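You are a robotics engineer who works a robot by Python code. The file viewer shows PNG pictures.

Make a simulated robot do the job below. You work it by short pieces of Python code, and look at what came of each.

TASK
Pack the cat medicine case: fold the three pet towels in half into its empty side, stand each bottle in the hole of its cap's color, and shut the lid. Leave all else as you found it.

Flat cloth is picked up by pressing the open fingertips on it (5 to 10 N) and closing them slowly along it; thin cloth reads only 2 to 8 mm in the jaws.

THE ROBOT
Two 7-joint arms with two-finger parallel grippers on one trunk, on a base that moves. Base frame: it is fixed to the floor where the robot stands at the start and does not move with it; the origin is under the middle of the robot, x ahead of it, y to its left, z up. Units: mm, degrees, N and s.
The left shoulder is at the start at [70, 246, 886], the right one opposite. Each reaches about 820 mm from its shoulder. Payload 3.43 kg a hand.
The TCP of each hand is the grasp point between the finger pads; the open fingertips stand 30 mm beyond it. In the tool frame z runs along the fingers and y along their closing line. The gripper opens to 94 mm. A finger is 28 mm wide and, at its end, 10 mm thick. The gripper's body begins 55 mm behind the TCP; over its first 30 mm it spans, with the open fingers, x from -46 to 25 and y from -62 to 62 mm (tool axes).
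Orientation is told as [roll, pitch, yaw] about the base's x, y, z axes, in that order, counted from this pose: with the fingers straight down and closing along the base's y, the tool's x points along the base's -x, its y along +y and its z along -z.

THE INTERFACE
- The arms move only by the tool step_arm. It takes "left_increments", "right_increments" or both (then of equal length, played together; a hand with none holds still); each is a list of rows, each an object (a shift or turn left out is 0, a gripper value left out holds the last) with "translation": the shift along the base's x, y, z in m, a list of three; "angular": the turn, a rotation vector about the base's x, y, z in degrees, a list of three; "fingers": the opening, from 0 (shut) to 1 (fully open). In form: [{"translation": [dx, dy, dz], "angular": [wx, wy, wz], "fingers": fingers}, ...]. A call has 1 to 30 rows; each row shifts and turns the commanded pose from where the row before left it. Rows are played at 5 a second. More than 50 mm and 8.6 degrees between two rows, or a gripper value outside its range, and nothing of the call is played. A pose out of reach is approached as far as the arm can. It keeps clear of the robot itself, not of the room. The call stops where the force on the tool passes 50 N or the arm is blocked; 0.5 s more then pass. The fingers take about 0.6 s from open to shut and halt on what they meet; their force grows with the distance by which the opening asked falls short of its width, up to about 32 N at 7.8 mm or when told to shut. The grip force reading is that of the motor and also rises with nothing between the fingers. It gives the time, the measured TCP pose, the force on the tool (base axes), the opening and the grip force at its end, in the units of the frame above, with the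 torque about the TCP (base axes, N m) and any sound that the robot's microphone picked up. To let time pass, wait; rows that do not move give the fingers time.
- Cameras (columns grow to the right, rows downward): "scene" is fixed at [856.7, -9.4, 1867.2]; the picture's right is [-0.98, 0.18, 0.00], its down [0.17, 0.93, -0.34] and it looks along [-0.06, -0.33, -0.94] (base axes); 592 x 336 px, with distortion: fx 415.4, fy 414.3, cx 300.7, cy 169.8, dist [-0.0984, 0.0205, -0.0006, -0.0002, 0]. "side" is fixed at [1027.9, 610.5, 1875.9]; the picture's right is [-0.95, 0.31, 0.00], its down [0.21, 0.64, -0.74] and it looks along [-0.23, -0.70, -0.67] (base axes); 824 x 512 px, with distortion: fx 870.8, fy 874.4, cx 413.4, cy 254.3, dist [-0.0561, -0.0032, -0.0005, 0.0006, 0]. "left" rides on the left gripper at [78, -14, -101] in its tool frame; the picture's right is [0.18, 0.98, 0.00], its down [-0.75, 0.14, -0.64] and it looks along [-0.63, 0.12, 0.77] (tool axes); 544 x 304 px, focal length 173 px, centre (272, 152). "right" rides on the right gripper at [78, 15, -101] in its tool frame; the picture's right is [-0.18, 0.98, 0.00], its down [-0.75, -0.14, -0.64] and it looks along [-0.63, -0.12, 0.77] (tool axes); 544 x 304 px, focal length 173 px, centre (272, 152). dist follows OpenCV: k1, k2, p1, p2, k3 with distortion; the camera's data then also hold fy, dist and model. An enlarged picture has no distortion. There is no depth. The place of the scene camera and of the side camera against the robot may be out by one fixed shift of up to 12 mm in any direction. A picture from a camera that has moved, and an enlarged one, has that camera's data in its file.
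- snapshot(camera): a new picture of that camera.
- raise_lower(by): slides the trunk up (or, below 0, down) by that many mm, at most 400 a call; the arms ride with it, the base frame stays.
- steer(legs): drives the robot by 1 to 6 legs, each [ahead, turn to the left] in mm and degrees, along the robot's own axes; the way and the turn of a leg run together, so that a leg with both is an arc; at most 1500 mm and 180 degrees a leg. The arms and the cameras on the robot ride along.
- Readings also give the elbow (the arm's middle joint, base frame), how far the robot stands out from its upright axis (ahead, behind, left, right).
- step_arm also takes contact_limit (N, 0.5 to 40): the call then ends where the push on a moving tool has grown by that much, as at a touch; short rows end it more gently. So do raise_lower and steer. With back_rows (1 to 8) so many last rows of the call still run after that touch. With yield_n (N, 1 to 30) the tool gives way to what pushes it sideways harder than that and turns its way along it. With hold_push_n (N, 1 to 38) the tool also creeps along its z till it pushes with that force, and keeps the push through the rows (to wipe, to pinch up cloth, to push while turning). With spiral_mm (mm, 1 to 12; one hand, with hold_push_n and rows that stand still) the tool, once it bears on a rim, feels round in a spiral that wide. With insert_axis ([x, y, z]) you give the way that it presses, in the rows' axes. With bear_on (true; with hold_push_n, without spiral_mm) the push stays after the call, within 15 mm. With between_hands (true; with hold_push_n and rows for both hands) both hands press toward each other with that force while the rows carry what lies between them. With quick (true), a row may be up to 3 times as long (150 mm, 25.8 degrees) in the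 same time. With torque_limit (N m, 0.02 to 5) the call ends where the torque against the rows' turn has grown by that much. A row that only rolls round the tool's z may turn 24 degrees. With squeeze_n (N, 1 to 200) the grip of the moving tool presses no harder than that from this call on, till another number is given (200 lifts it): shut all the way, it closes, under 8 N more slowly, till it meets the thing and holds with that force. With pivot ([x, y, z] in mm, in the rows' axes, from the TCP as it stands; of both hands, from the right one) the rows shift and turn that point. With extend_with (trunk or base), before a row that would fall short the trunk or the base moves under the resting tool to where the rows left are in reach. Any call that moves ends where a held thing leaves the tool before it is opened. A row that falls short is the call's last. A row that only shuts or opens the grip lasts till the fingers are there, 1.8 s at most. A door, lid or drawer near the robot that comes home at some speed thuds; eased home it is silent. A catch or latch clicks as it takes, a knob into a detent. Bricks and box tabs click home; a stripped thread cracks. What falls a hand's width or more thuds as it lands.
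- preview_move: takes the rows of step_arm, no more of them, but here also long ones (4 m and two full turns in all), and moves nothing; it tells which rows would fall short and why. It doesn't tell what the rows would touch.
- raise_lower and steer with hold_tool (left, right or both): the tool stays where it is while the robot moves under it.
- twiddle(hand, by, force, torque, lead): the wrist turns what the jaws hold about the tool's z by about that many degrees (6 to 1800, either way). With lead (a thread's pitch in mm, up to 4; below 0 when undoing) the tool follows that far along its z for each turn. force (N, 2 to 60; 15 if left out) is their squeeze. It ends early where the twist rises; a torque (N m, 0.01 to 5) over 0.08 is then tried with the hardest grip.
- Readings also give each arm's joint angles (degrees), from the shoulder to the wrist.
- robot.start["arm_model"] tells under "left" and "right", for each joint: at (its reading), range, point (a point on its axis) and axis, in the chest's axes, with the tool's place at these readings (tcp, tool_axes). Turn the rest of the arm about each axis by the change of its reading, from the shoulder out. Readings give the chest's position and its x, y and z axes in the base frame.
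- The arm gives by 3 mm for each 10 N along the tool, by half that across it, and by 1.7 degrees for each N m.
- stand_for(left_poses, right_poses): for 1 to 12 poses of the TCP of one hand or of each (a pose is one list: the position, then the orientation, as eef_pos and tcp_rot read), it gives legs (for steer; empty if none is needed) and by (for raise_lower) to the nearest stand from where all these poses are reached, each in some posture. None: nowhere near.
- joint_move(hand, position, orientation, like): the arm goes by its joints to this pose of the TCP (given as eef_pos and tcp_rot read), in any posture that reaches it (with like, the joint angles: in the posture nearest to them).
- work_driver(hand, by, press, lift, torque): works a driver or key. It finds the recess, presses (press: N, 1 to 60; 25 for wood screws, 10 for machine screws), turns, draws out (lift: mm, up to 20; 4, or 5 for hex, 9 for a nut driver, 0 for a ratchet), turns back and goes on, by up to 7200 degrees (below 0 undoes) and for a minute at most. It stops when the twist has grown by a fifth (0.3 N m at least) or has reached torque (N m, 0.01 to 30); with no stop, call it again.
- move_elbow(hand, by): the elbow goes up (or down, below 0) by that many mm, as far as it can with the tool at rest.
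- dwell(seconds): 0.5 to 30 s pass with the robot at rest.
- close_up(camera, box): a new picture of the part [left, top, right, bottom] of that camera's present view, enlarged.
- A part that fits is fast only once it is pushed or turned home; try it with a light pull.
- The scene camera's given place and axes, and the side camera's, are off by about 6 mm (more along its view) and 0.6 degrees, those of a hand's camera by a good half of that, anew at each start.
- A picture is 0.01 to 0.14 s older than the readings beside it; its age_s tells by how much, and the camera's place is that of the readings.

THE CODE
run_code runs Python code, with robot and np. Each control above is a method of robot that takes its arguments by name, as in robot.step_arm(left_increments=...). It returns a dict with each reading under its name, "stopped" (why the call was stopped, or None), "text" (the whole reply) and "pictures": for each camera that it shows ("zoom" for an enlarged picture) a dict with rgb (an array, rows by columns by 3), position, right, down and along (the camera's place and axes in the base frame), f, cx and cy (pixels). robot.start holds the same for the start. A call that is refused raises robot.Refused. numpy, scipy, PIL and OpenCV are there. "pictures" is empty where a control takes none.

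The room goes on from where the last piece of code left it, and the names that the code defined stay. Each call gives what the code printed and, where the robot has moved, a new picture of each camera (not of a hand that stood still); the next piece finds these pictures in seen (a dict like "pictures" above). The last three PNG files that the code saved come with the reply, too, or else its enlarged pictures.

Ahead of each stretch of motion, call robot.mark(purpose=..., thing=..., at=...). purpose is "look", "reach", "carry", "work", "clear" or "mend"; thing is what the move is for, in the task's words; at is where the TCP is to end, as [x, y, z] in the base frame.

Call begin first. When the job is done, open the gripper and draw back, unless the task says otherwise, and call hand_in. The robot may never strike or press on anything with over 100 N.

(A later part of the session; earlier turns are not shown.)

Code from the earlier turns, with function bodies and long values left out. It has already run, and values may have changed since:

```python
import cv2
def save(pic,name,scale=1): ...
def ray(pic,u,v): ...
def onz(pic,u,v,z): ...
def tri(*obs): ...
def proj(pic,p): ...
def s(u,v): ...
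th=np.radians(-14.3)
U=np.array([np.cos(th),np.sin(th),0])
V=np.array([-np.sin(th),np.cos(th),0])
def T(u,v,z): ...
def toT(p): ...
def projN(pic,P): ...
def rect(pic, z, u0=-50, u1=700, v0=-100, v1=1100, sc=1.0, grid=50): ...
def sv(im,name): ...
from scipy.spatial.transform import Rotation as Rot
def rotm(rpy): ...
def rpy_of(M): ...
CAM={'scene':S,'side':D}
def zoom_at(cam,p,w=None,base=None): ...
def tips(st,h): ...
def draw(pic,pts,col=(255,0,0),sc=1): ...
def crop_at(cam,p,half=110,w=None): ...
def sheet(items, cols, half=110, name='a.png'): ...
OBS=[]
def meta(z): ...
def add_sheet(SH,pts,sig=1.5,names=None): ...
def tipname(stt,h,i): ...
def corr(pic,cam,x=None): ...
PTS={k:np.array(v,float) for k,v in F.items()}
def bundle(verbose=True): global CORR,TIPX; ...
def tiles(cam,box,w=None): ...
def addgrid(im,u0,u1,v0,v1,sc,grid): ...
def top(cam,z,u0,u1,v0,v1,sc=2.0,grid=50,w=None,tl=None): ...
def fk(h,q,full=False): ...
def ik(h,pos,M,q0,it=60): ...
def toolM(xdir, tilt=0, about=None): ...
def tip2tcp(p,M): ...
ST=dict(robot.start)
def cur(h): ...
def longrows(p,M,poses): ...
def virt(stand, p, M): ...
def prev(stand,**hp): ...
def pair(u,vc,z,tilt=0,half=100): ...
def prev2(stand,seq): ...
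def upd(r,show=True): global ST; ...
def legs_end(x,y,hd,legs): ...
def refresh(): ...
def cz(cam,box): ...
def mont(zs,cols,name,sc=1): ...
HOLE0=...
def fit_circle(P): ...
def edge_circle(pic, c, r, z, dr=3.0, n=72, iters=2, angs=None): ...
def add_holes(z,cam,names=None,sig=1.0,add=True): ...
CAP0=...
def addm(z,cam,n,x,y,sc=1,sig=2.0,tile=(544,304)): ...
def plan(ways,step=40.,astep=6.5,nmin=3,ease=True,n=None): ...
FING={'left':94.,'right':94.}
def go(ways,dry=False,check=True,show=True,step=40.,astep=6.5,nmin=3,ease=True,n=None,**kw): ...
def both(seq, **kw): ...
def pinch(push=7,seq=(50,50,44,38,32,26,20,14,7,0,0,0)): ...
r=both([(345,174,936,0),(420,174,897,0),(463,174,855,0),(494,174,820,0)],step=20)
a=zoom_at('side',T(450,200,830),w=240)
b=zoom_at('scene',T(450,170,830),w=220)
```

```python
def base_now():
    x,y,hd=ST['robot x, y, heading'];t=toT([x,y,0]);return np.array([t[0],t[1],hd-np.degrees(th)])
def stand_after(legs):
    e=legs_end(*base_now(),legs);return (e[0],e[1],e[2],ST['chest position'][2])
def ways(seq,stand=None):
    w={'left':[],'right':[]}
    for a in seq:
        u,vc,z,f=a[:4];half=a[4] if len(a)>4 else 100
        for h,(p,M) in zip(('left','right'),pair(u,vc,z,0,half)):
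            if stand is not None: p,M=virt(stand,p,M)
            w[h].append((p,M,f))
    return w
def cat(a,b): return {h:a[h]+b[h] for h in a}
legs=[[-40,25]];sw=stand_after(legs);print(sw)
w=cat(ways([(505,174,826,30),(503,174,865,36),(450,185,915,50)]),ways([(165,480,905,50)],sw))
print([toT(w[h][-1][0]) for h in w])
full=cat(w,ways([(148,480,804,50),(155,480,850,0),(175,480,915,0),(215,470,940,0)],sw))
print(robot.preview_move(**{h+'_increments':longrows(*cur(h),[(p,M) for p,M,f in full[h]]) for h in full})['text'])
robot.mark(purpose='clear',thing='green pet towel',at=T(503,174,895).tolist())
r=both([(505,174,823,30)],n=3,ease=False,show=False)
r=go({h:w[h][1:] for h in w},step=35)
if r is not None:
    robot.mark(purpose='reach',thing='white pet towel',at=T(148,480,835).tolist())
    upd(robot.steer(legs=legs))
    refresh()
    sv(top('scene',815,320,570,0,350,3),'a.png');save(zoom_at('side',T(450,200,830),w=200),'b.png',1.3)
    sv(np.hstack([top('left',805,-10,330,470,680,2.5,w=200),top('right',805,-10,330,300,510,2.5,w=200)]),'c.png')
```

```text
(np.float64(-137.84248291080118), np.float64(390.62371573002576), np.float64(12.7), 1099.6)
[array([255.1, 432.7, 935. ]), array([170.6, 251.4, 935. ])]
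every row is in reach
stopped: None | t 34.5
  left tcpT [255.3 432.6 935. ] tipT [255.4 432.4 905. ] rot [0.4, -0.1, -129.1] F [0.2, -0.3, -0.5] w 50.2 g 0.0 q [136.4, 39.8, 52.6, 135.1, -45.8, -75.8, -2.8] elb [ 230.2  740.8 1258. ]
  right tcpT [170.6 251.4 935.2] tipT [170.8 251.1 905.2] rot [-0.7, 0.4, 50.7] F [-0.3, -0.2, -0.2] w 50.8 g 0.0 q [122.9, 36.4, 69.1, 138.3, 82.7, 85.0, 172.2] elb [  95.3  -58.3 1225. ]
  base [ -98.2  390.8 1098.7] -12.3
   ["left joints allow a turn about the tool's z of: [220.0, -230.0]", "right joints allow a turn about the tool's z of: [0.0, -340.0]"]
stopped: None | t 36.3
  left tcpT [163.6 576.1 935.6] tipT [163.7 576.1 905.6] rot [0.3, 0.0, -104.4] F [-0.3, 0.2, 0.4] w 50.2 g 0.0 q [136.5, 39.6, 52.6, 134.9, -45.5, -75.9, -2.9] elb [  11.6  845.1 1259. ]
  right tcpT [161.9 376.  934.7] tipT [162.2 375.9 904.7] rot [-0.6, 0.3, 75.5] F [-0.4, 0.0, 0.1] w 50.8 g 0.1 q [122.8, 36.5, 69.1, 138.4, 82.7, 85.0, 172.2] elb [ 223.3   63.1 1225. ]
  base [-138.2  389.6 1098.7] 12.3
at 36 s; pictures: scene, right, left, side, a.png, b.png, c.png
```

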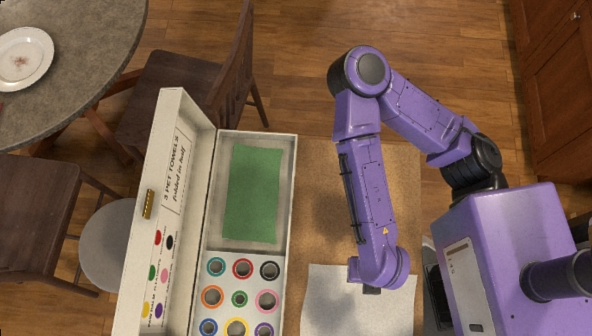

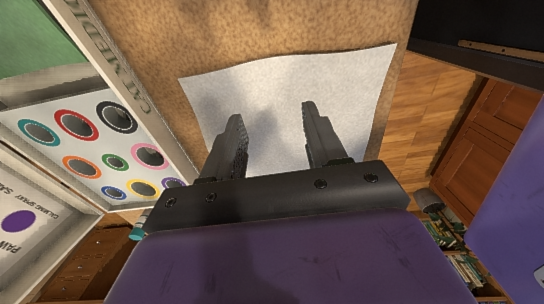

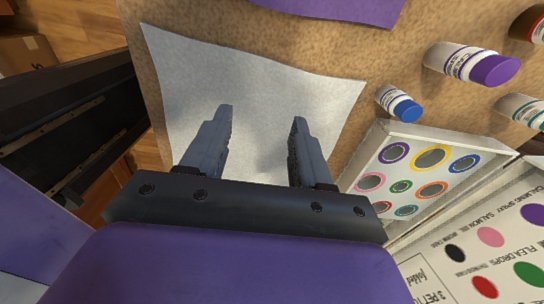

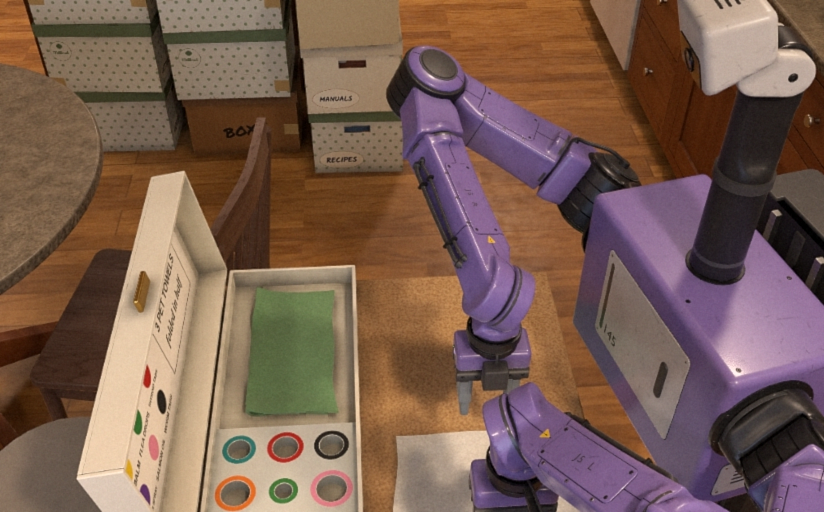

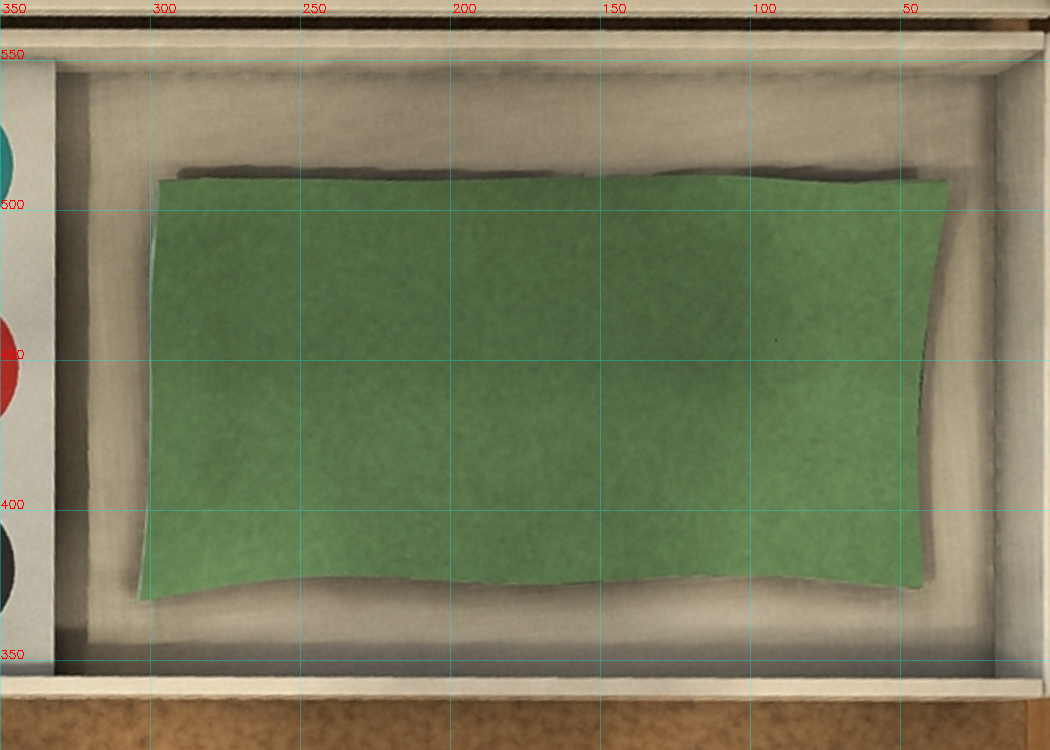

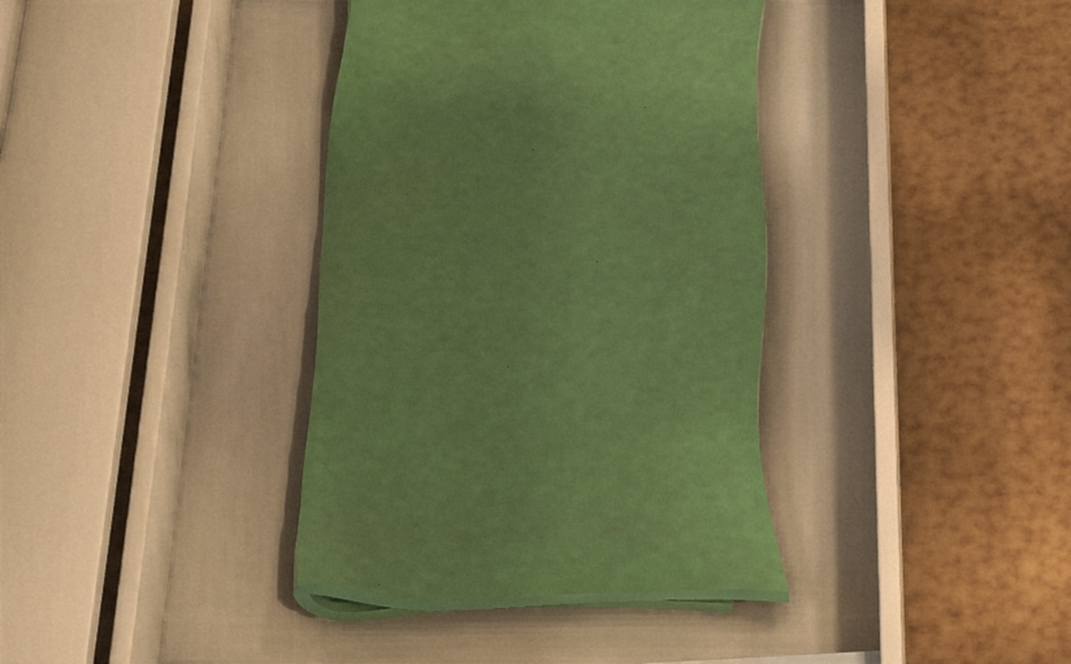

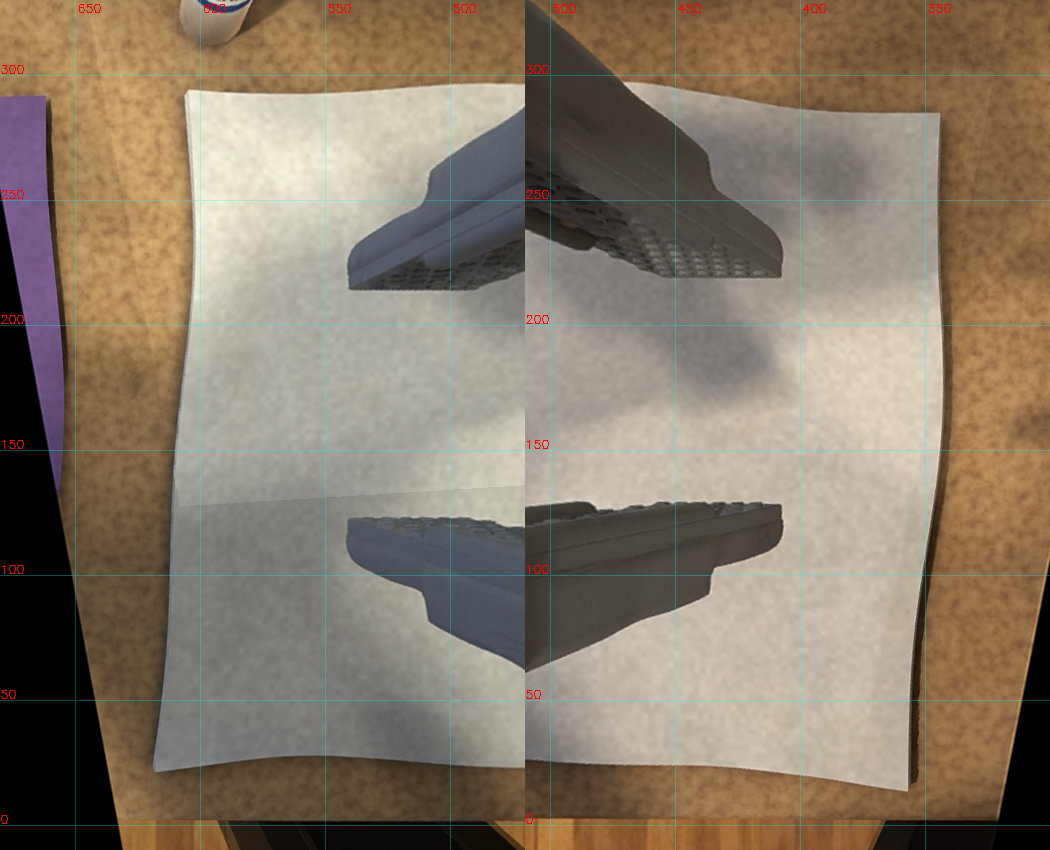

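```python
def hole_obs(cam,w=150,names=None):
    for n in (names or HOLE0):
        p=PTS['h_'+n];c=proj(corr(CAM[cam],cam),p)
        if 10<c[0]<534 and 10<c[1]<294 and (p-CAM[cam]['position'])@CAM[cam]['along']>0:
            add_holes(zoom_at(cam,p,w=w),cam,names=[n],sig=1.5)
hole_obs('left',110);hole_obs('right',110)
def cap_obs(cam,names,add=True,w=100,name='a.png'):
    ims=[]
    for n in names:
        p=PTS['c_'+n];c=proj(corr(CAM[cam],cam),p)
        if not(5<c[0]<539 and 5<c[1]<299 and (p-CAM[cam]['position'])@CAM[cam]['along']>0): continue
        dist=np.linalg.norm(p-CAM[cam]['position'])
        z=zoom_at(cam,p,w=max(91,min(400,173*130/dist)));pc=corr(z,cam);u,v,zz=toT(p)
        im=rect(pc,zz,u-35,u+35,v-35,v+35,4,0);ims.append((n,z,u,v,zz,im))
    if ims:
        k=len(ims);cols=min(k,5);rows=(k+cols-1)//cols;big=np.zeros((rows*280,cols*280,3),np.uint8)
        for i,(n,z,u,v,zz,im) in enumerate(ims):
            im=im[:280,:280].copy();cv2.drawMarker(im,(140,140),(255,255,255),cv2.MARKER_CROSS,10,1);cv2.putText(im,n,(3,12),0,0.45,(255,255,0),1)
            big[(i//cols)*280:(i//cols)*280+im.shape[0],(i%cols)*280:(i%cols)*280+im.shape[1]]=im
        sv(big,name)
    return ims
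C2=cap_obs('left',list(CAP0))
def lr(ul,vl,ur,vr,z,f):
    d=U*(ul-ur)+V*(vl-vr);ML,MR=toolM(d),toolM(-d)
    return {'left':[(tip2tcp(T(ul,vl,z),ML),ML,f)],'right':[(tip2tcp(T(ur,vr,z),MR),MR,f)]}
robot.mark(purpose='reach',thing='white pet towel',at=T(147,477,835).tolist())
r=go(lr(150.5,577,144,377,813,50),step=30)
if r is not None:
    r=go(lr(150.5,577,144,377,801,50),n=3,ease=False,contact_limit=4)
if r is not None:
    robot.mark(purpose='work',thing='white pet towel',at=T(147,477,833).tolist())
    pinch()
```

```text
left pink [379.8 444.3  29.1] 0.78
left purple [380.4 516.2  23.1] 0.97
left green [446.1 444.1  20.1] 1.0
left yellow [446.3 516.2  30. ] 0.93
left teal [512.4 371.6  24.1] 0.96
left orange [512.4 443.9  28.1] 1.0
left blue [512.6 516.   22.1] 1.0
right black [379.4 371.9  25. ] 0.88
right pink [379.6 443.8  29.1] 0.81
right red [445.3 371.7  26. ] 1.0
right green [445.5 443.6  20. ] 1.0
right yellow [446.  515.6  30. ] 0.83
right teal [511.3 371.5  24. ] 1.0
right orange [511.5 443.4  28. ] 1.0
right blue [512.  515.4  22. ] 0.99
stopped: None | t 38.0
  left tcpT [150.4 577.  843.6] tipT [150.5 577.1 813.6] rot [0.1, 0.1, -106.1] F [-0.6, 0.4, 0.1] w 50.2 g 0.0 q [124.7, 34.9, 45.3, 136.1, -67.5, -64.3, 1.7] elb [  55.1  836.5 1224. ]
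  right tcpT [144.1 377.5 842.9] tipT [144.1 377.5 812.9] rot [0.1, 0.0, 74.1] F [-0.1, 0.1, 0.0] w 50.8 g 0.0 q [82.1, 38.9, 82.1, 138.9, 43.6, 104.3, 172.2] elb [ 250.    59.6 1062. ]
  base [-138.1  389.7 1099.4] 12.2
   ["left joints allow a turn about the tool's z of: [180.0, -260.0]", "right joints allow a turn about the tool's z of: [50.0, -360.0]"]
stopped: stopped in row 3 (left hand): the force on the tool changed by as much as was asked; the commanded pose now lies on the row's line, as far along as the tool got | t 39.4
  left tcpT [150.5 577.1 834.6] tipT [150.6 577.1 804.6] rot [0.1, 0.1, -106.1] F [0.3, 0.1, 2.1] w 50.2 g 0.1 q [123.6, 34.2, 44.7, 135.7, -69.3, -63.4, 2.2] elb [  58.7  834.4 1220. ]
  right tcpT [143.3 377.4 834.6] tipT [143.3 377.4 804.6] rot [0.1, 0.0, 73.5] F [-0.2, -0.4, 2.4] w 48.0 g 1.4 q [80.4, 38.9, 81.9, 138.6, 41.8, 104.4, 172.5] elb [ 248.8   60.3 1053. ]
  base [-138.1  389.7 1098.3] 12.2
   ["left joints allow a turn about the tool's z of: [180.0, -260.0]", "right joints allow a turn about the tool's z of: [50.0, -360.0]", "stopped in row 3 (left hand): the force on the tool changed by as much as was asked; the commanded pose now lies on the row's line, as far along as the tool got"]
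stopped: None | t 48.4
  left tcpT [149.6 576.6 833.9] tipT [149.7 576.7 803.9] rot [0.1, 0.2, -106.1] F [0.1, 0.8, 7.9] w 6.8 g 5.7 q [123.8, 33.8, 44.4, 135.7, -69.5, -62.8, 2.2] elb [  60.2  832.7 1221. ]
  right tcpT [142.9 377.7 833.9] tipT [143.1 377.7 803.9] rot [-0.4, 0.0, 73.5] F [0.6, -0.9, 7.5] w 7.2 g 5.9 q [80.5, 38.6, 81.6, 138.7, 41.1, 104.5, 172.9] elb [ 249.5   61.5 1054. ]
  base [-138.1  389.7 1098.5] 12.2
   ["left joints allow a turn about the tool's z of: [180.0, -260.0]", "right joints allow a turn about the tool's z of: [50.0, -360.0]"]
at 48 s; pictures: scene, right, left, side, a.png
```

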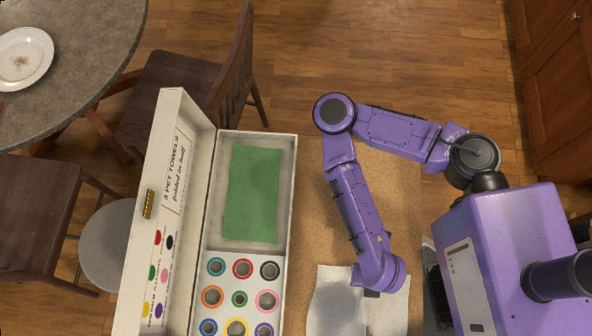

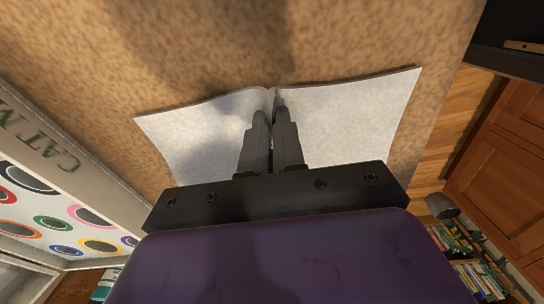

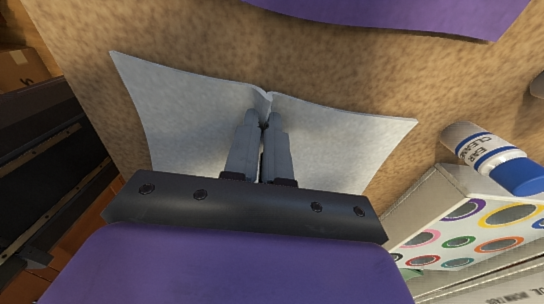

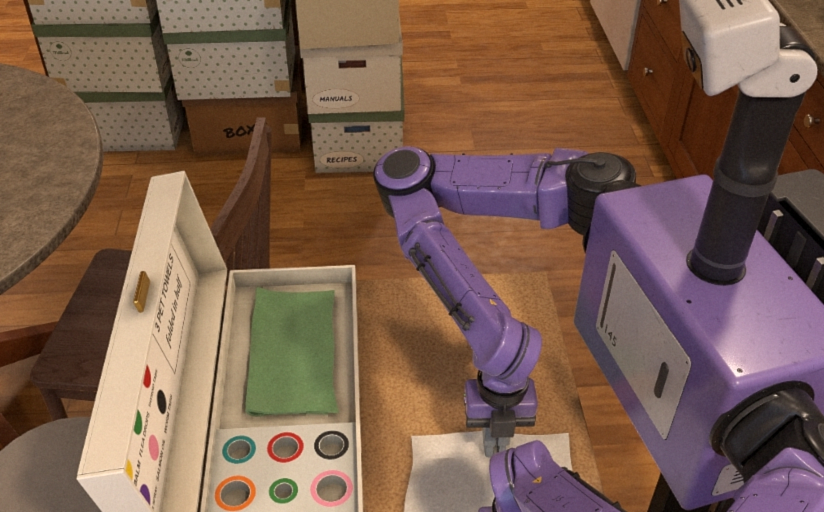

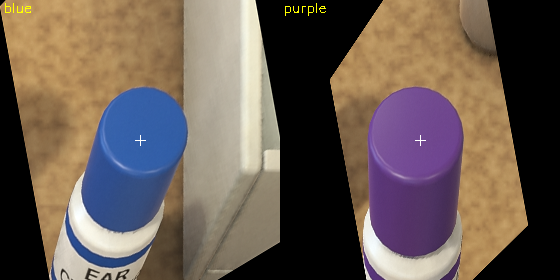

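```python
CAPR={'blue':(145,131,42),'purple':(416-280,134,47)}
def add_caps(ims,read,cam,sig=1.5):
    for n,z,u,v,zz,im in ims:
        if n in read:
            x,y=read[n][:2];x%=280;y%=280
            px=proj(corr(z,cam),T(u+35-y/4,v+35-x/4,zz));OBS.append((cam,meta(z),px[0],px[1],'c_'+n,sig*z['f']/np.linalg.norm(PTS['c_'+n]-z['position'])/2))
add_caps(C2,CAPR,'left')
legs=[[40,-24.5]];sc_=stand_after(legs);print(sc_)
w=cat(cat(lr(153,575,147,375,850,0),lr(165,555,165,355,920,0)),ways([(215,200,948,0)],sc_))
print([toT(w[h][-1][0]) for h in w])
robot.mark(purpose='carry',thing='white pet towel',at=T(494,175,858).tolist())
r=go(w,step=24,astep=5)
if r is not None and not r['stopped']:
    upd(robot.steer(legs=legs))
    refresh()
    mont([cz('left',[170,20,370,190]),cz('right',[170,20,370,190])],2,'c.png',1.3)
```

```text
(np.float64(-98.42854873688786), np.float64(389.6219724936329), np.float64(-12.299999999999999), 1098.5)
[array([180.9, 437.2, 978. ]), array([263.8, 255.2, 978. ])]
stopped: None | t 51.9
  left tcpT [181.5 437.2 975.1] tipT [181.6 437.  945.1] rot [-0.1, -0.4, -79.9] F [0.5, -0.1, -0.5] w 6.2 g 3.8 q [140.7, 10.7, 62.8, 117.7, -26.9, -70.2, 23.6] elb [  57.6  713.3 1314. ]
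  right tcpT [264.3 255.1 975.3] tipT [264.2 254.9 945.3] rot [0.2, 0.2, 100.4] F [-0.5, 0.8, -0.2] w 6.4 g 3.6 q [101.3, 68.8, 91.5, 133.0, 61.2, 118.6, 102.5] elb [ 163.3  -61.6 1125. ]
  base [-138.1  389.7 1098.2] 12.2
   ["left joints allow a turn about the tool's z of: [260.0, -190.0]", "right joints allow a turn about the tool's z of: [70.0, -280.0]"]
stopped: None | t 54.1
  left tcpT [211.8 298.2 974.6] tipT [211.7 297.9 944.6] rot [-0.2, -0.4, -104.6] F [-0.2, -0.6, -0.2] w 6.2 g 3.6 q [140.7, 10.8, 62.7, 117.9, -27.0, -70.1, 23.6] elb [ 215.3  600.8 1314. ]
  right tcpT [210.3  97.2 975.5] tipT [210.2  97.  945.5] rot [0.3, 0.3, 75.7] F [0.2, -0.1, -0.2] w 6.4 g 3.6 q [101.4, 68.8, 91.4, 133.0, 61.1, 118.8, 102.3] elb [ -14.1 -147.  1125. ]
  base [-101.3  391.7 1098.2] -11.9
at 54 s; pictures: scene, right, left, side, c.png
```

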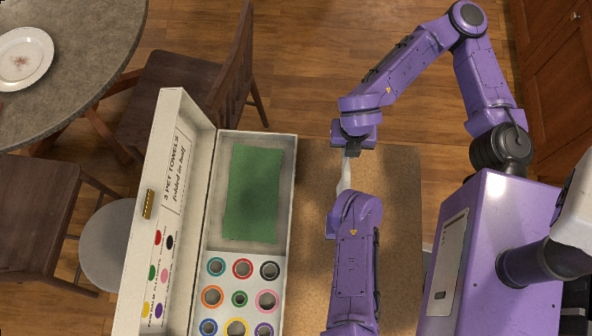

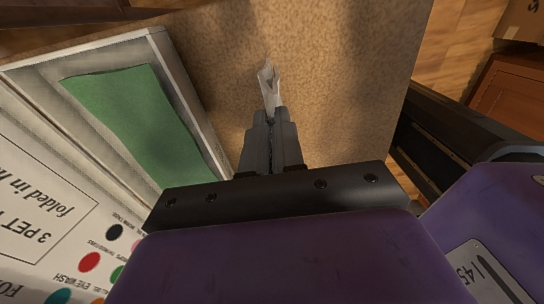

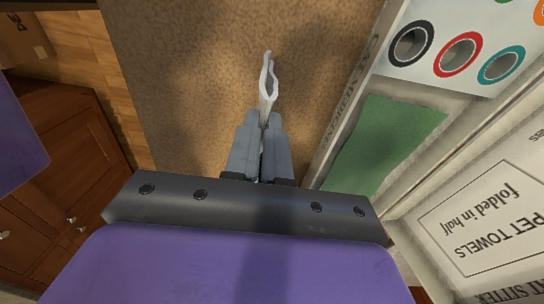

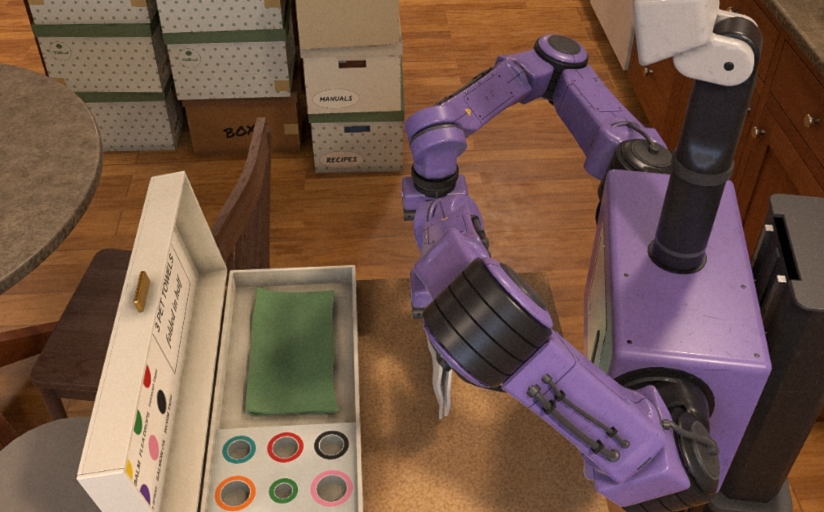

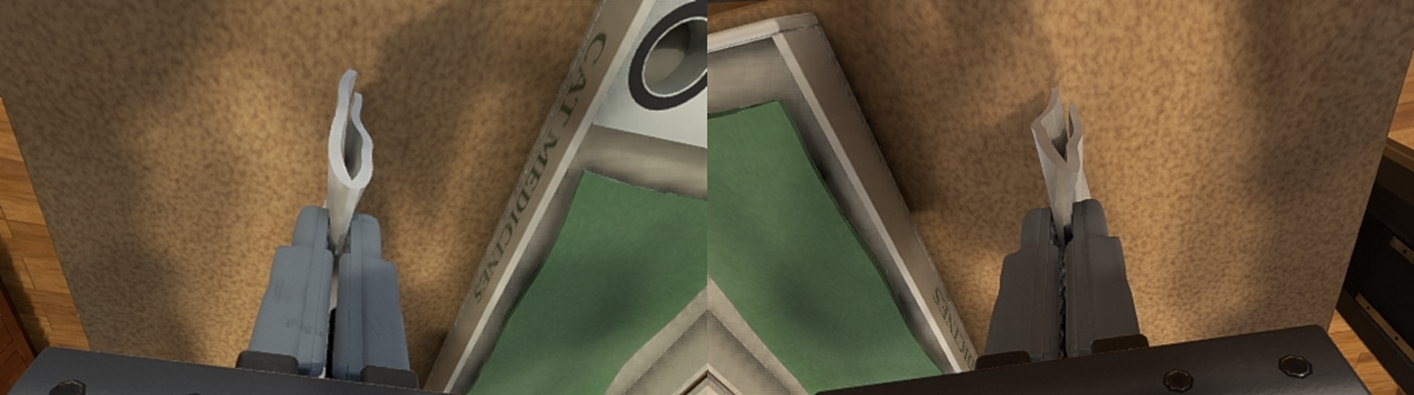

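```python
r=both([(345,175,940,0),(420,174,902,0),(464,174,862,0),(495,174,830,0)],step=20)
refresh()
a=zoom_at('side',T(450,200,830),w=240);b=zoom_at('scene',T(450,170,830),w=220)
save(a,'a.png',1.3);save(b,'b.png',1.5)
mont([cz('left',[60,20,400,210]),cz('right',[150,20,490,210])],2,'c.png',1.3)
```

```text
stopped: None | t 58.7
  left tcpT [494.9 274.7 859.8] tipT [494.9 274.6 829.8] rot [0.1, -0.3, -104.5] F [-0.6, -0.3, 0.9] w 6.2 g 3.8 q [103.7, -1.3, 51.5, 53.0, -30.0, -82.3, -11.5] elb [ 292.3  525.5 1149. ]
  right tcpT [494.7  75.2 860.4] tipT [494.9  75.2 830.4] rot [-0.2, 0.1, 75.7] F [-0.7, 0.4, 0.7] w 4.4 g 32.1 q [87.8, 22.1, 84.8, 53.5, 60.6, 100.9, 77.9] elb [ 169.6   -5.3 1085. ]
  base [-101.3  391.8 1098.2] -11.9
   ["left joints allow a turn about the tool's z of: [170.0, -200.0]", "right joints allow a turn about the tool's z of: [100.0, -250.0]"]
at 59 s; pictures: scene, right, left, side, a.png, b.png, c.png
```

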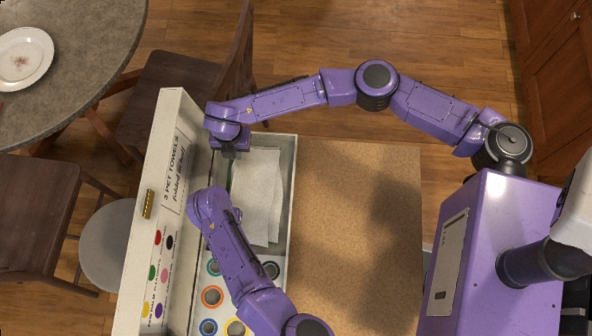

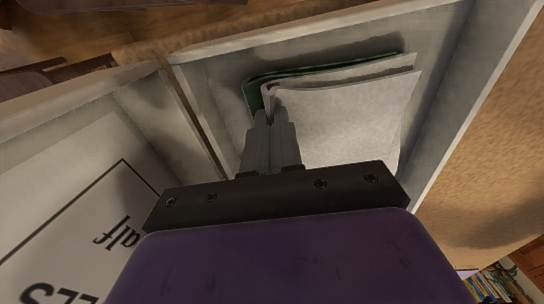

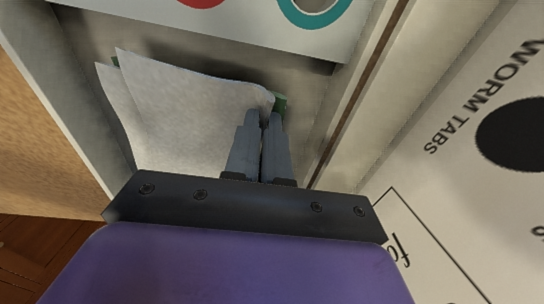

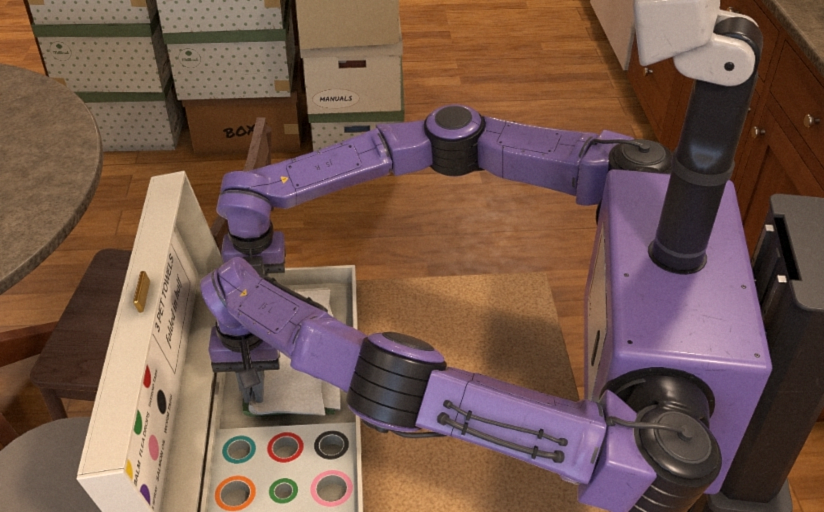

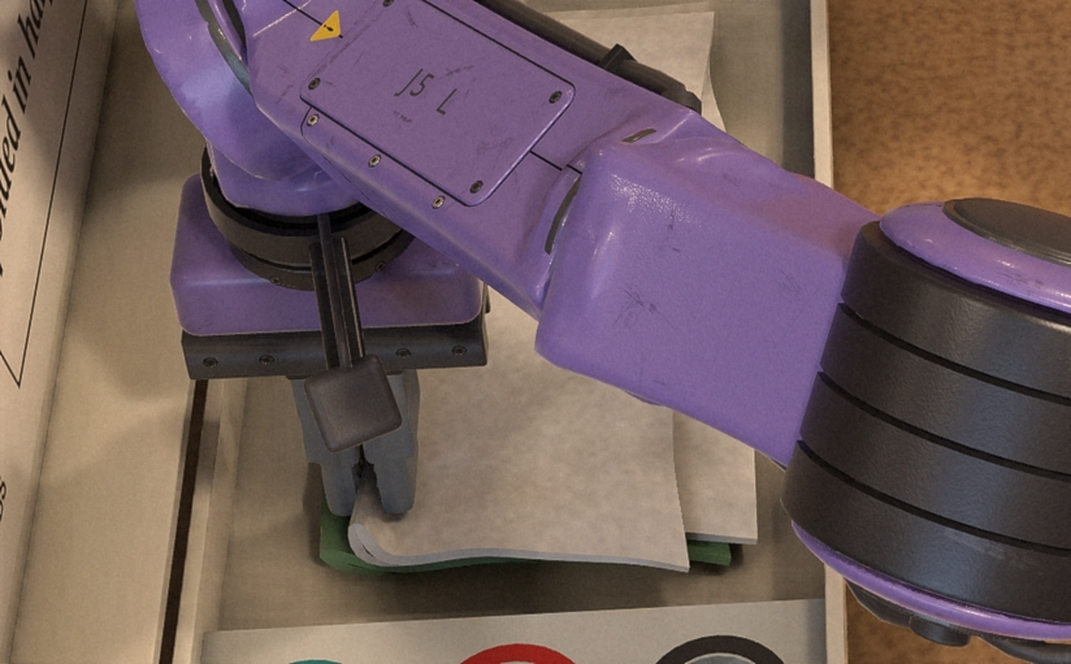

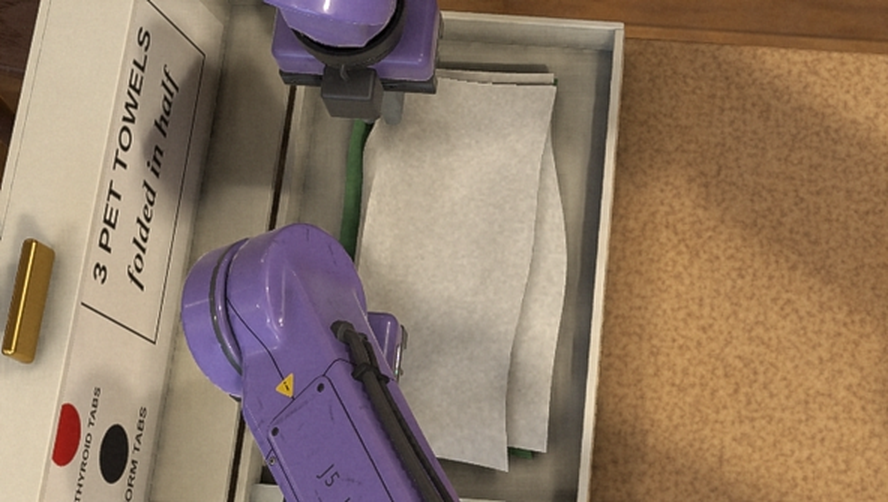

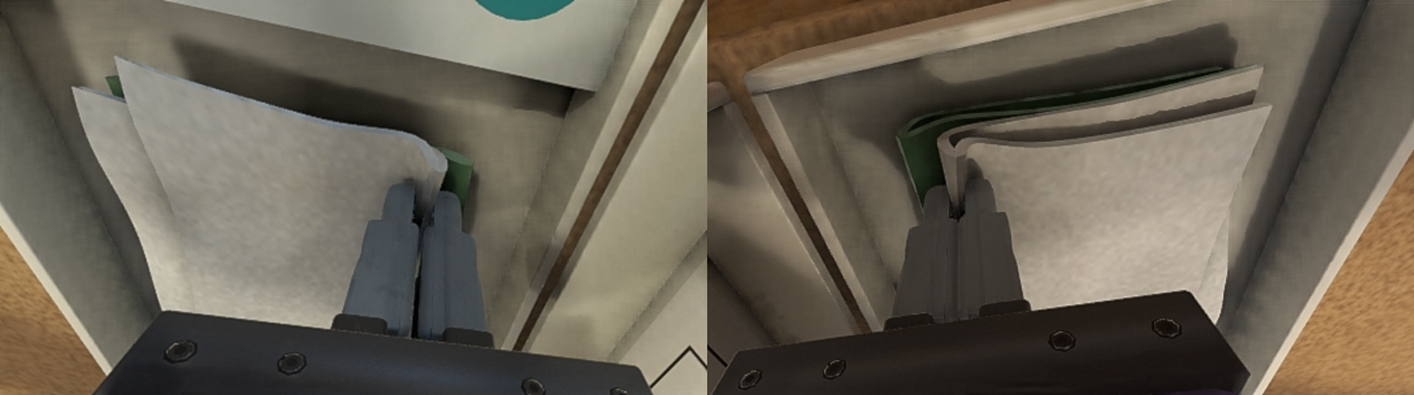

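```python
def ways2(seq,stand=None,flip=True,yaw=0):
    w={'left':[],'right':[]}
    for a in seq:
        u,vc,z,f=a[:4];yw=a[4] if len(a)>4 else yaw
        d=Rot.from_euler('z',yw,degrees=True).apply(V)
        for h,sg in(('left',1),('right',-1)):
            M=toolM(d if (h=='left' or flip) else -d);p=tip2tcp(T(u,vc,z)+sg*100*d,M)
            if stand is not None: p,M=virt(stand,p,M)
            w[h].append((p,M,f))
    return w
def pv(w): return robot.preview_move(**{h+'_increments':longrows(*cur(h),[(p,M) for p,M,f in w[h]]) for h in w})['text']
for flip in(False,True):
  for legs in([[0,40]],[[0,46]],[[0,52]],[[30,40]],[[-30,46]]):
    sp=stand_after(legs)
    w=cat(ways([(505,174,835,30),(503,174,875,36)]),ways2([(165,788,915,50),(153,788,804,50),(153,788,850,0),(160,770,945,0)],sp,flip))
    print(flip,legs,np.round(sp),[toT(w[h][2][0]) for h in w],pv(w)[:150])
```

```text
False [[0, 40]] [-101.  392.   28. 1098.] [array([421.8, 597.9, 945. ]), array([293.3, 444.7, 945. ])] every row is in reach
False [[0, 46]] [-101.  392.   34. 1098.] [array([440.8, 542.1, 945. ]), array([296.9, 403.2, 945. ])] every row is in reach
False [[0, 52]] [-101.  392.   40. 1098.] [array([453.9, 484.6, 945. ]), array([296.2, 361.5, 945. ])] every row is in reach
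False [[30, 40]] [ -72.  396.   28. 1098.] [array([396.9, 613.4, 945. ]), array([268.3, 460.2, 945. ])] every row is in reach
False [[-30, 46]] [-130.  386.   34. 1098.] [array([464.8, 525.4, 945. ]), array([320.9, 386.4, 945. ])] every row is in reach
True [[0, 40]] [-101.  392.   28. 1098.] [array([421.8, 597.9, 945. ]), array([293.3, 444.7, 945. ])] every row is in reach
True [[0, 46]] [-101.  392.   34. 1098.] [array([440.8, 542.1, 945. ]), array([296.9, 403.2, 945. ])] every row is in reach
True [[0, 52]] [-101.  392.   40. 1098.] [array([453.9, 484.6, 945. ]), array([296.2, 361.5, 945. ])] every row is in reach
True [[30, 40]] [ -72.  396.   28. 1098.] [array([396.9, 613.4, 945. ]), array([268.3, 460.2, 945. ])] every row is in reach
True [[-30, 46]] [-130.  386.   34. 1098.] [array([464.8, 525.4, 945. ]), array([320.9, 386.4, 945. ])] every row is in reach
at 59 s; pictures: scene, side
```

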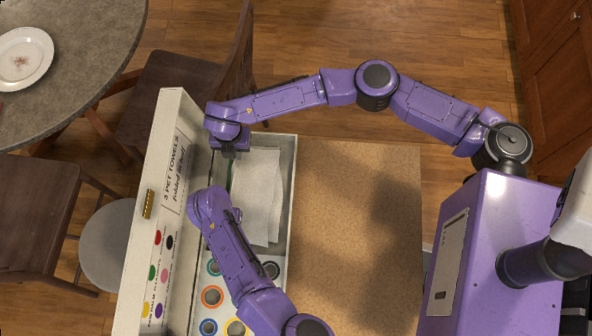

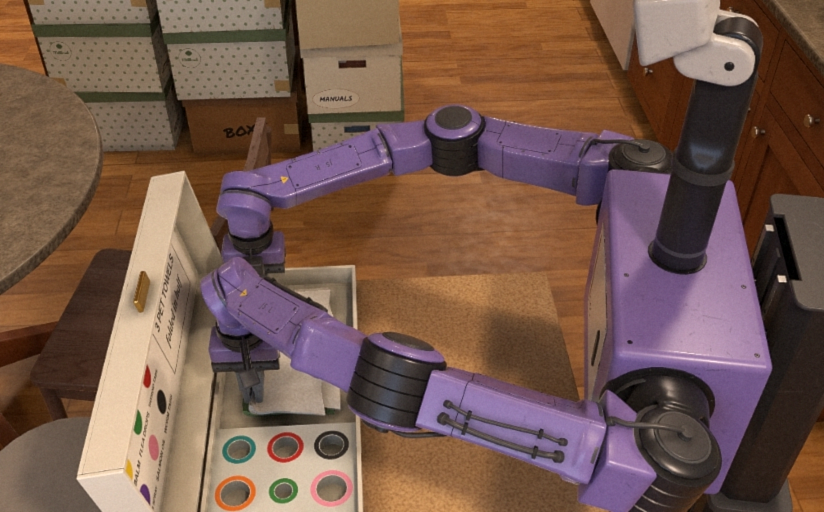

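```python
rng=np.random.default_rng(0)
def to_chest(stand,p,M):
    c=T(stand[0],stand[1],stand[3]);Rs=Rot.from_euler('z',stand[2]+np.degrees(th),degrees=True).as_matrix()
    return Rs.T@(p-c),Rs.T@M,c,Rs
def sols(h,stand,p,M,n=40,spread=25,q0=None):
    pc,Mc,c,Rs=to_chest(stand,p,M);out=[]
    q0=np.array(ST[h+'_joint angles'] if q0 is None else q0)
    for i in range(n):
        q,e=ik(h,pc,Mc,q0+rng.normal(0,spread,7)*(i>0),it=80)
        if e<1: out.append((q,toT(c+Rs@fk(h,q,True)[2][3])))
    return sorted(out,key=lambda o:o[1][2])
for hd in(28,34,40):
    M=toolM(-V);o=sols('right',(-101,392,hd,1098),tip2tcp(T(153,688,804),M),M,q0=[80,20,80,100,45,104,160])
    print(hd,len(o))
    for q,e in o[::max(1,len(o)//5)]+o[-1:]: print('  ',q,e)
```

```text
28 39
   [ 57.9  -7.  104.8  87.7   7.4 132.6 155. ] [262.5 378.4 953.9]
   [ 67.4  -5.1  97.   87.7  25.8 120.5 166.7] [284.6 380.7 991.9]
   [ 69.5  -4.9  95.3  87.7  29.4 118.  168.8] [ 288.1  381.5 1000.4]
   [ 71.3  -4.7  93.8  87.7  32.5 115.8 170.5] [ 291.   382.1 1008.1]
   [ 71.6  -4.8  93.5  87.7  33.1 115.4 170.8] [ 291.4  382.4 1009.6]
   [ 71.8  -4.7  93.4  87.7  33.4 115.2 171. ] [ 291.6  382.4 1010.4]
   [ 71.8  -4.7  93.3  87.6  33.4 115.2 171. ] [ 291.7  382.4 1010.5]
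34 39
   [ 58.8   0.6 105.1  93.9  10.3 132.1 160.5] [289.1 389.  954.5]
   [ 64.    1.8 100.6  93.9  20.4 125.1 167.3] [301.8 390.8 976. ]
   [ 66.2   2.2  98.8  93.9  24.3 122.3 169.8] [306.3 391.7 985.2]
   [ 67.    2.3  98.1  93.9  25.6 121.4 170.6] [307.7 392.1 988.5]
   [ 67.2   2.3  97.9  93.9  25.9 121.1 170.8] [308.  392.2 989.3]
   [ 67.3   2.3  97.8  93.9  26.2 120.9 171. ] [308.3 392.2 989.9]
   [ 67.4   2.4  97.8  93.9  26.3 120.9 171. ] [308.4 392.2 990.1]
40 39
   [ 58.5   8.1 106.2 100.   11.6 132.3 164.9] [311.9 400.8 953.2]
   [ 62.5   9.1 102.6 100.   19.1 126.9 170.1] [321.5 402.7 969.8]
   [ 62.8   9.2 102.4 100.   19.6 126.5 170.5] [322.2 402.8 971.1]
   [ 63.1   9.2 102.1 100.   20.1 126.1 170.9] [322.8 403.  972.3]
   [ 63.1   9.2 102.1 100.   20.2 126.1 170.9] [322.9 403.  972.5]
   [ 63.2   9.3 102.  100.   20.3 126.  171. ] [323.  403.  972.7]
   [ 63.2   9.3 102.  100.   20.3 126.  171. ] [323.1 403.  972.8]
at 59 s; pictures: none, as the robot has not moved
```

```python
legs=[[0,40]];sp=stand_after(legs)
robot.mark(purpose='clear',thing='white pet towel',at=T(503,174,905).tolist())
r=both([(504,174,832,30)],n=3,ease=False,show=False)
w=cat(ways([(502,174,875,36),(455,215,925,50)]),ways2([(160,788,935,50)],sp,False))
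r=go(w,step=38)
if r is not None and not r['stopped']:
    robot.mark(purpose='reach',thing='purple pet towel',at=T(153,788,835).tolist())
    upd(robot.steer(legs=legs))
    refresh()
    sv(top('scene',822,320,570,0,350,3),'a.png');save(zoom_at('side',T(450,200,830),w=200),'b.png',1.3)
    sv(np.hstack([top('left',805,-10,330,770,960,2.5,w=200),top('right',805,-10,330,620,810,2.5,w=200)]),'c.png')
```

```text
stopped: None | t 63.7
  left tcpT [418.7 600.5 965.2] tipT [418.8 600.7 935.2] rot [-0.1, 0.2, -144.2] F [-0.6, 0.0, -0.3] w 50.2 g 0.0 q [134.2, 65.8, 48.6, 111.3, -43.0, -101.8, -47.6] elb [ 185.3  839.8 1181. ]
  right tcpT [289.3 448.5 965.2] tipT [289.3 448.6 935.2] rot [0.0, -0.1, 35.8] F [0.1, -0.9, -0.1] w 50.4 g 0.0 q [91.4, -5.1, 97.9, 87.7, 49.6, 121.0, 169.0] elb [ 205.1  126.6 1109. ]
  base [-101.3  391.8 1097.8] -11.9
   ["left joints allow a turn about the tool's z of: [130.0, -300.0]", "right joints allow a turn about the tool's z of: [40.0, -350.0]"]
stopped: None | t 66.0
  left tcpT [172.5 879.  965. ] tipT [172.5 879.2 935. ] rot [-0.1, 0.2, -105.4] F [-0.4, 0.1, -0.1] w 50.2 g 0.0 q [134.3, 65.8, 48.6, 111.3, -43.0, -101.6, -47.6] elb [-160.2  919.9 1181. ]
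  right tcpT [167.4 679.2 965.5] tipT [167.4 679.3 935.5] rot [0.0, -0.1, 74.6] F [-0.3, 0.3, 0.0] w 50.4 g 0.0 q [91.4, -4.9, 98.0, 87.7, 49.6, 121.0, 168.9] elb [ 303.6  375.6 1109. ]
  base [-103.6  387.6 1097.8] 26.2
at 66 s; pictures: scene, right, left, side, a.png, b.png, c.png
```

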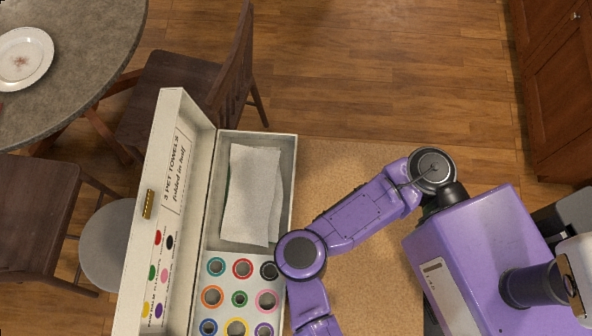

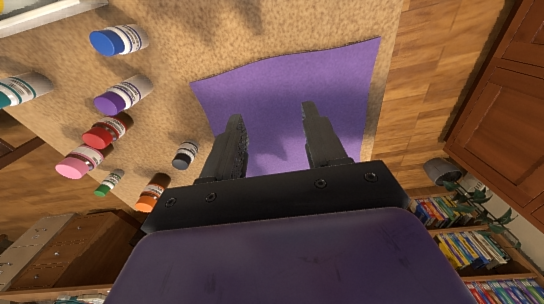

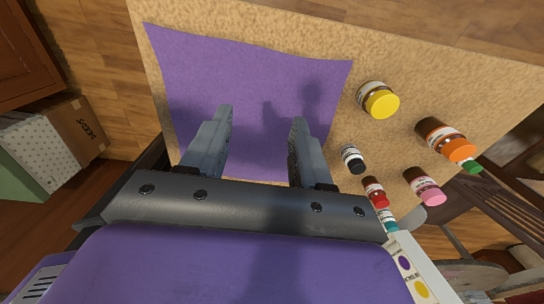

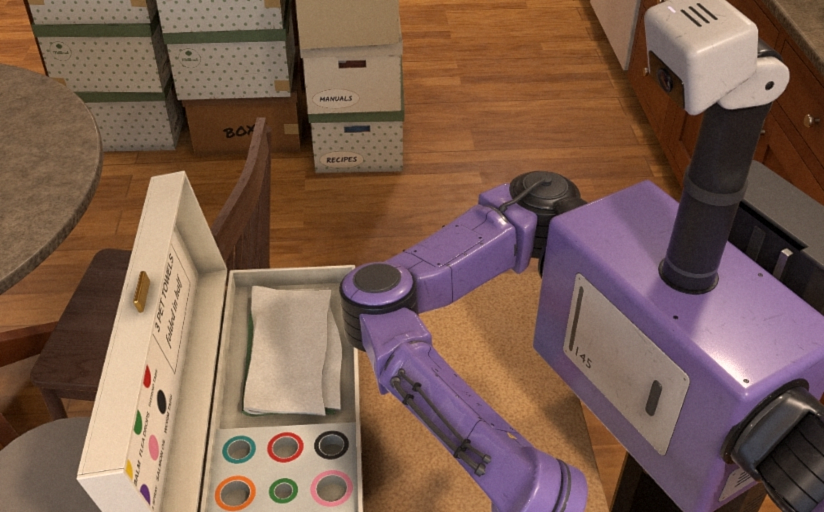

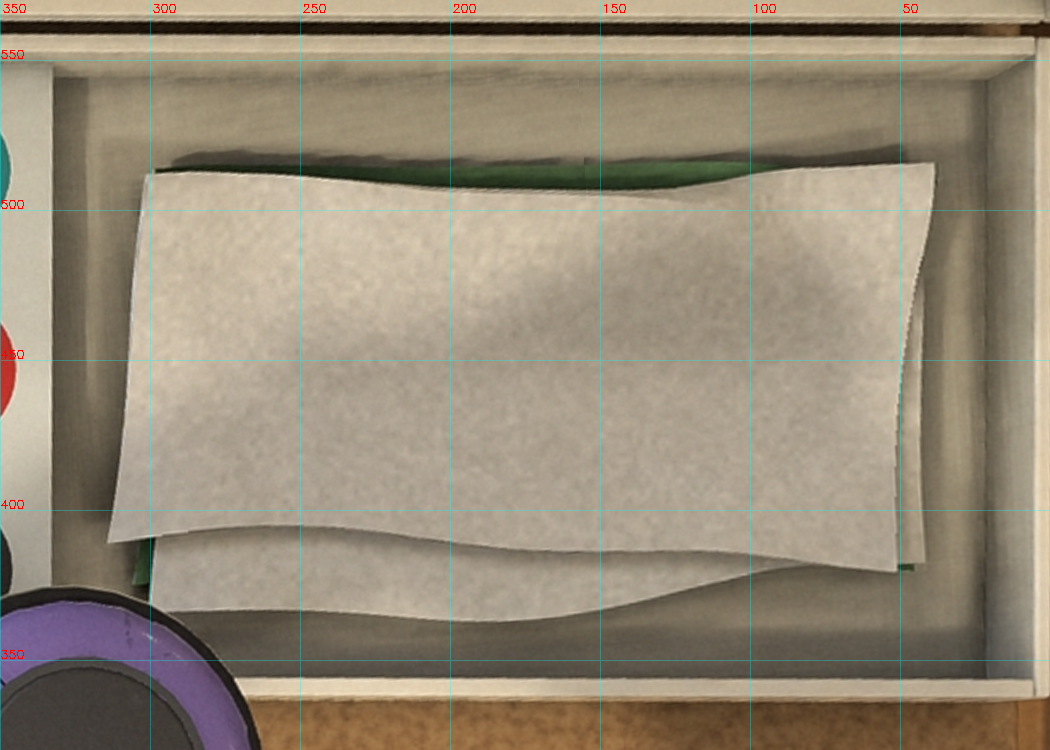

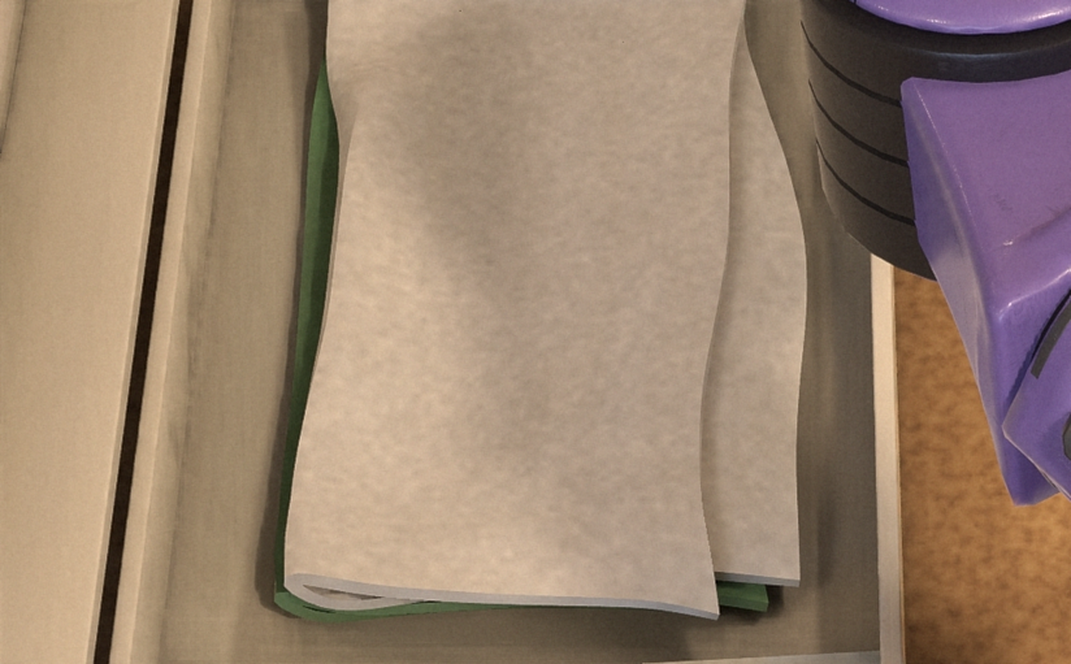

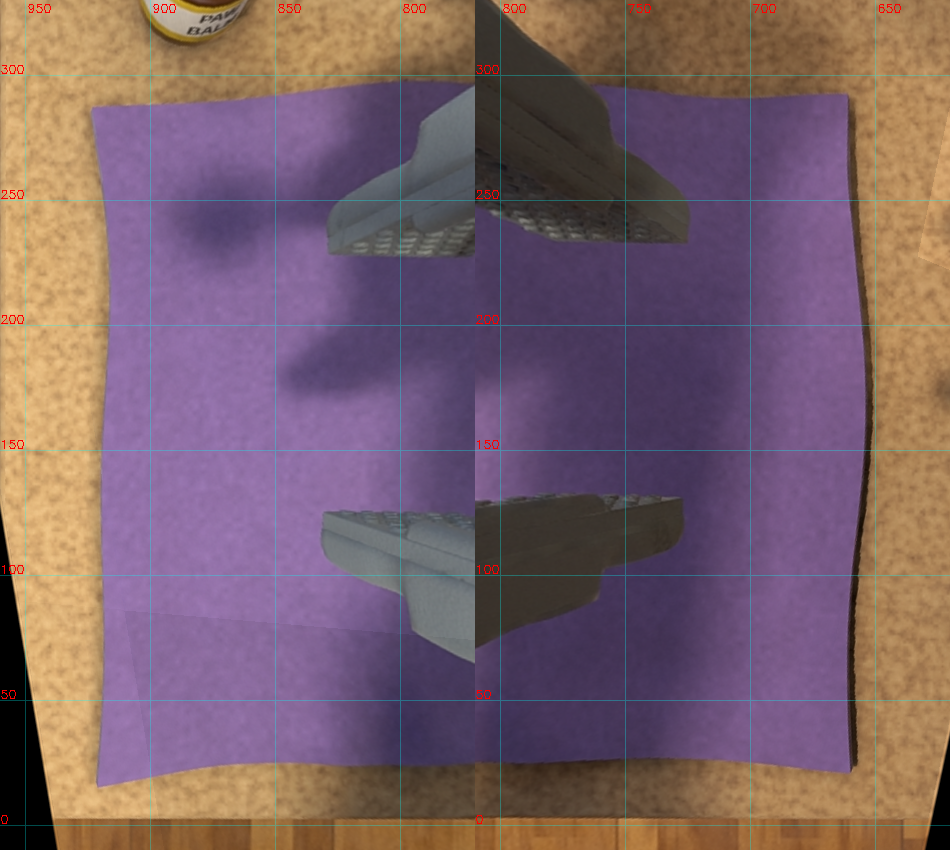

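```python
C3=cap_obs('left',list(CAP0),name='a.png')
C4=cap_obs('right',list(CAP0),name='b.png')
B3=[cz('left',[340,70,490,154]),cz('left',[335,135,485,219]),cz('right',[0,15,160,104]),cz('right',[50,105,210,215])]
mont(B3,2,'c.png',1.3)
```

```text
at 66 s; pictures: a.png, b.png, c.png
```

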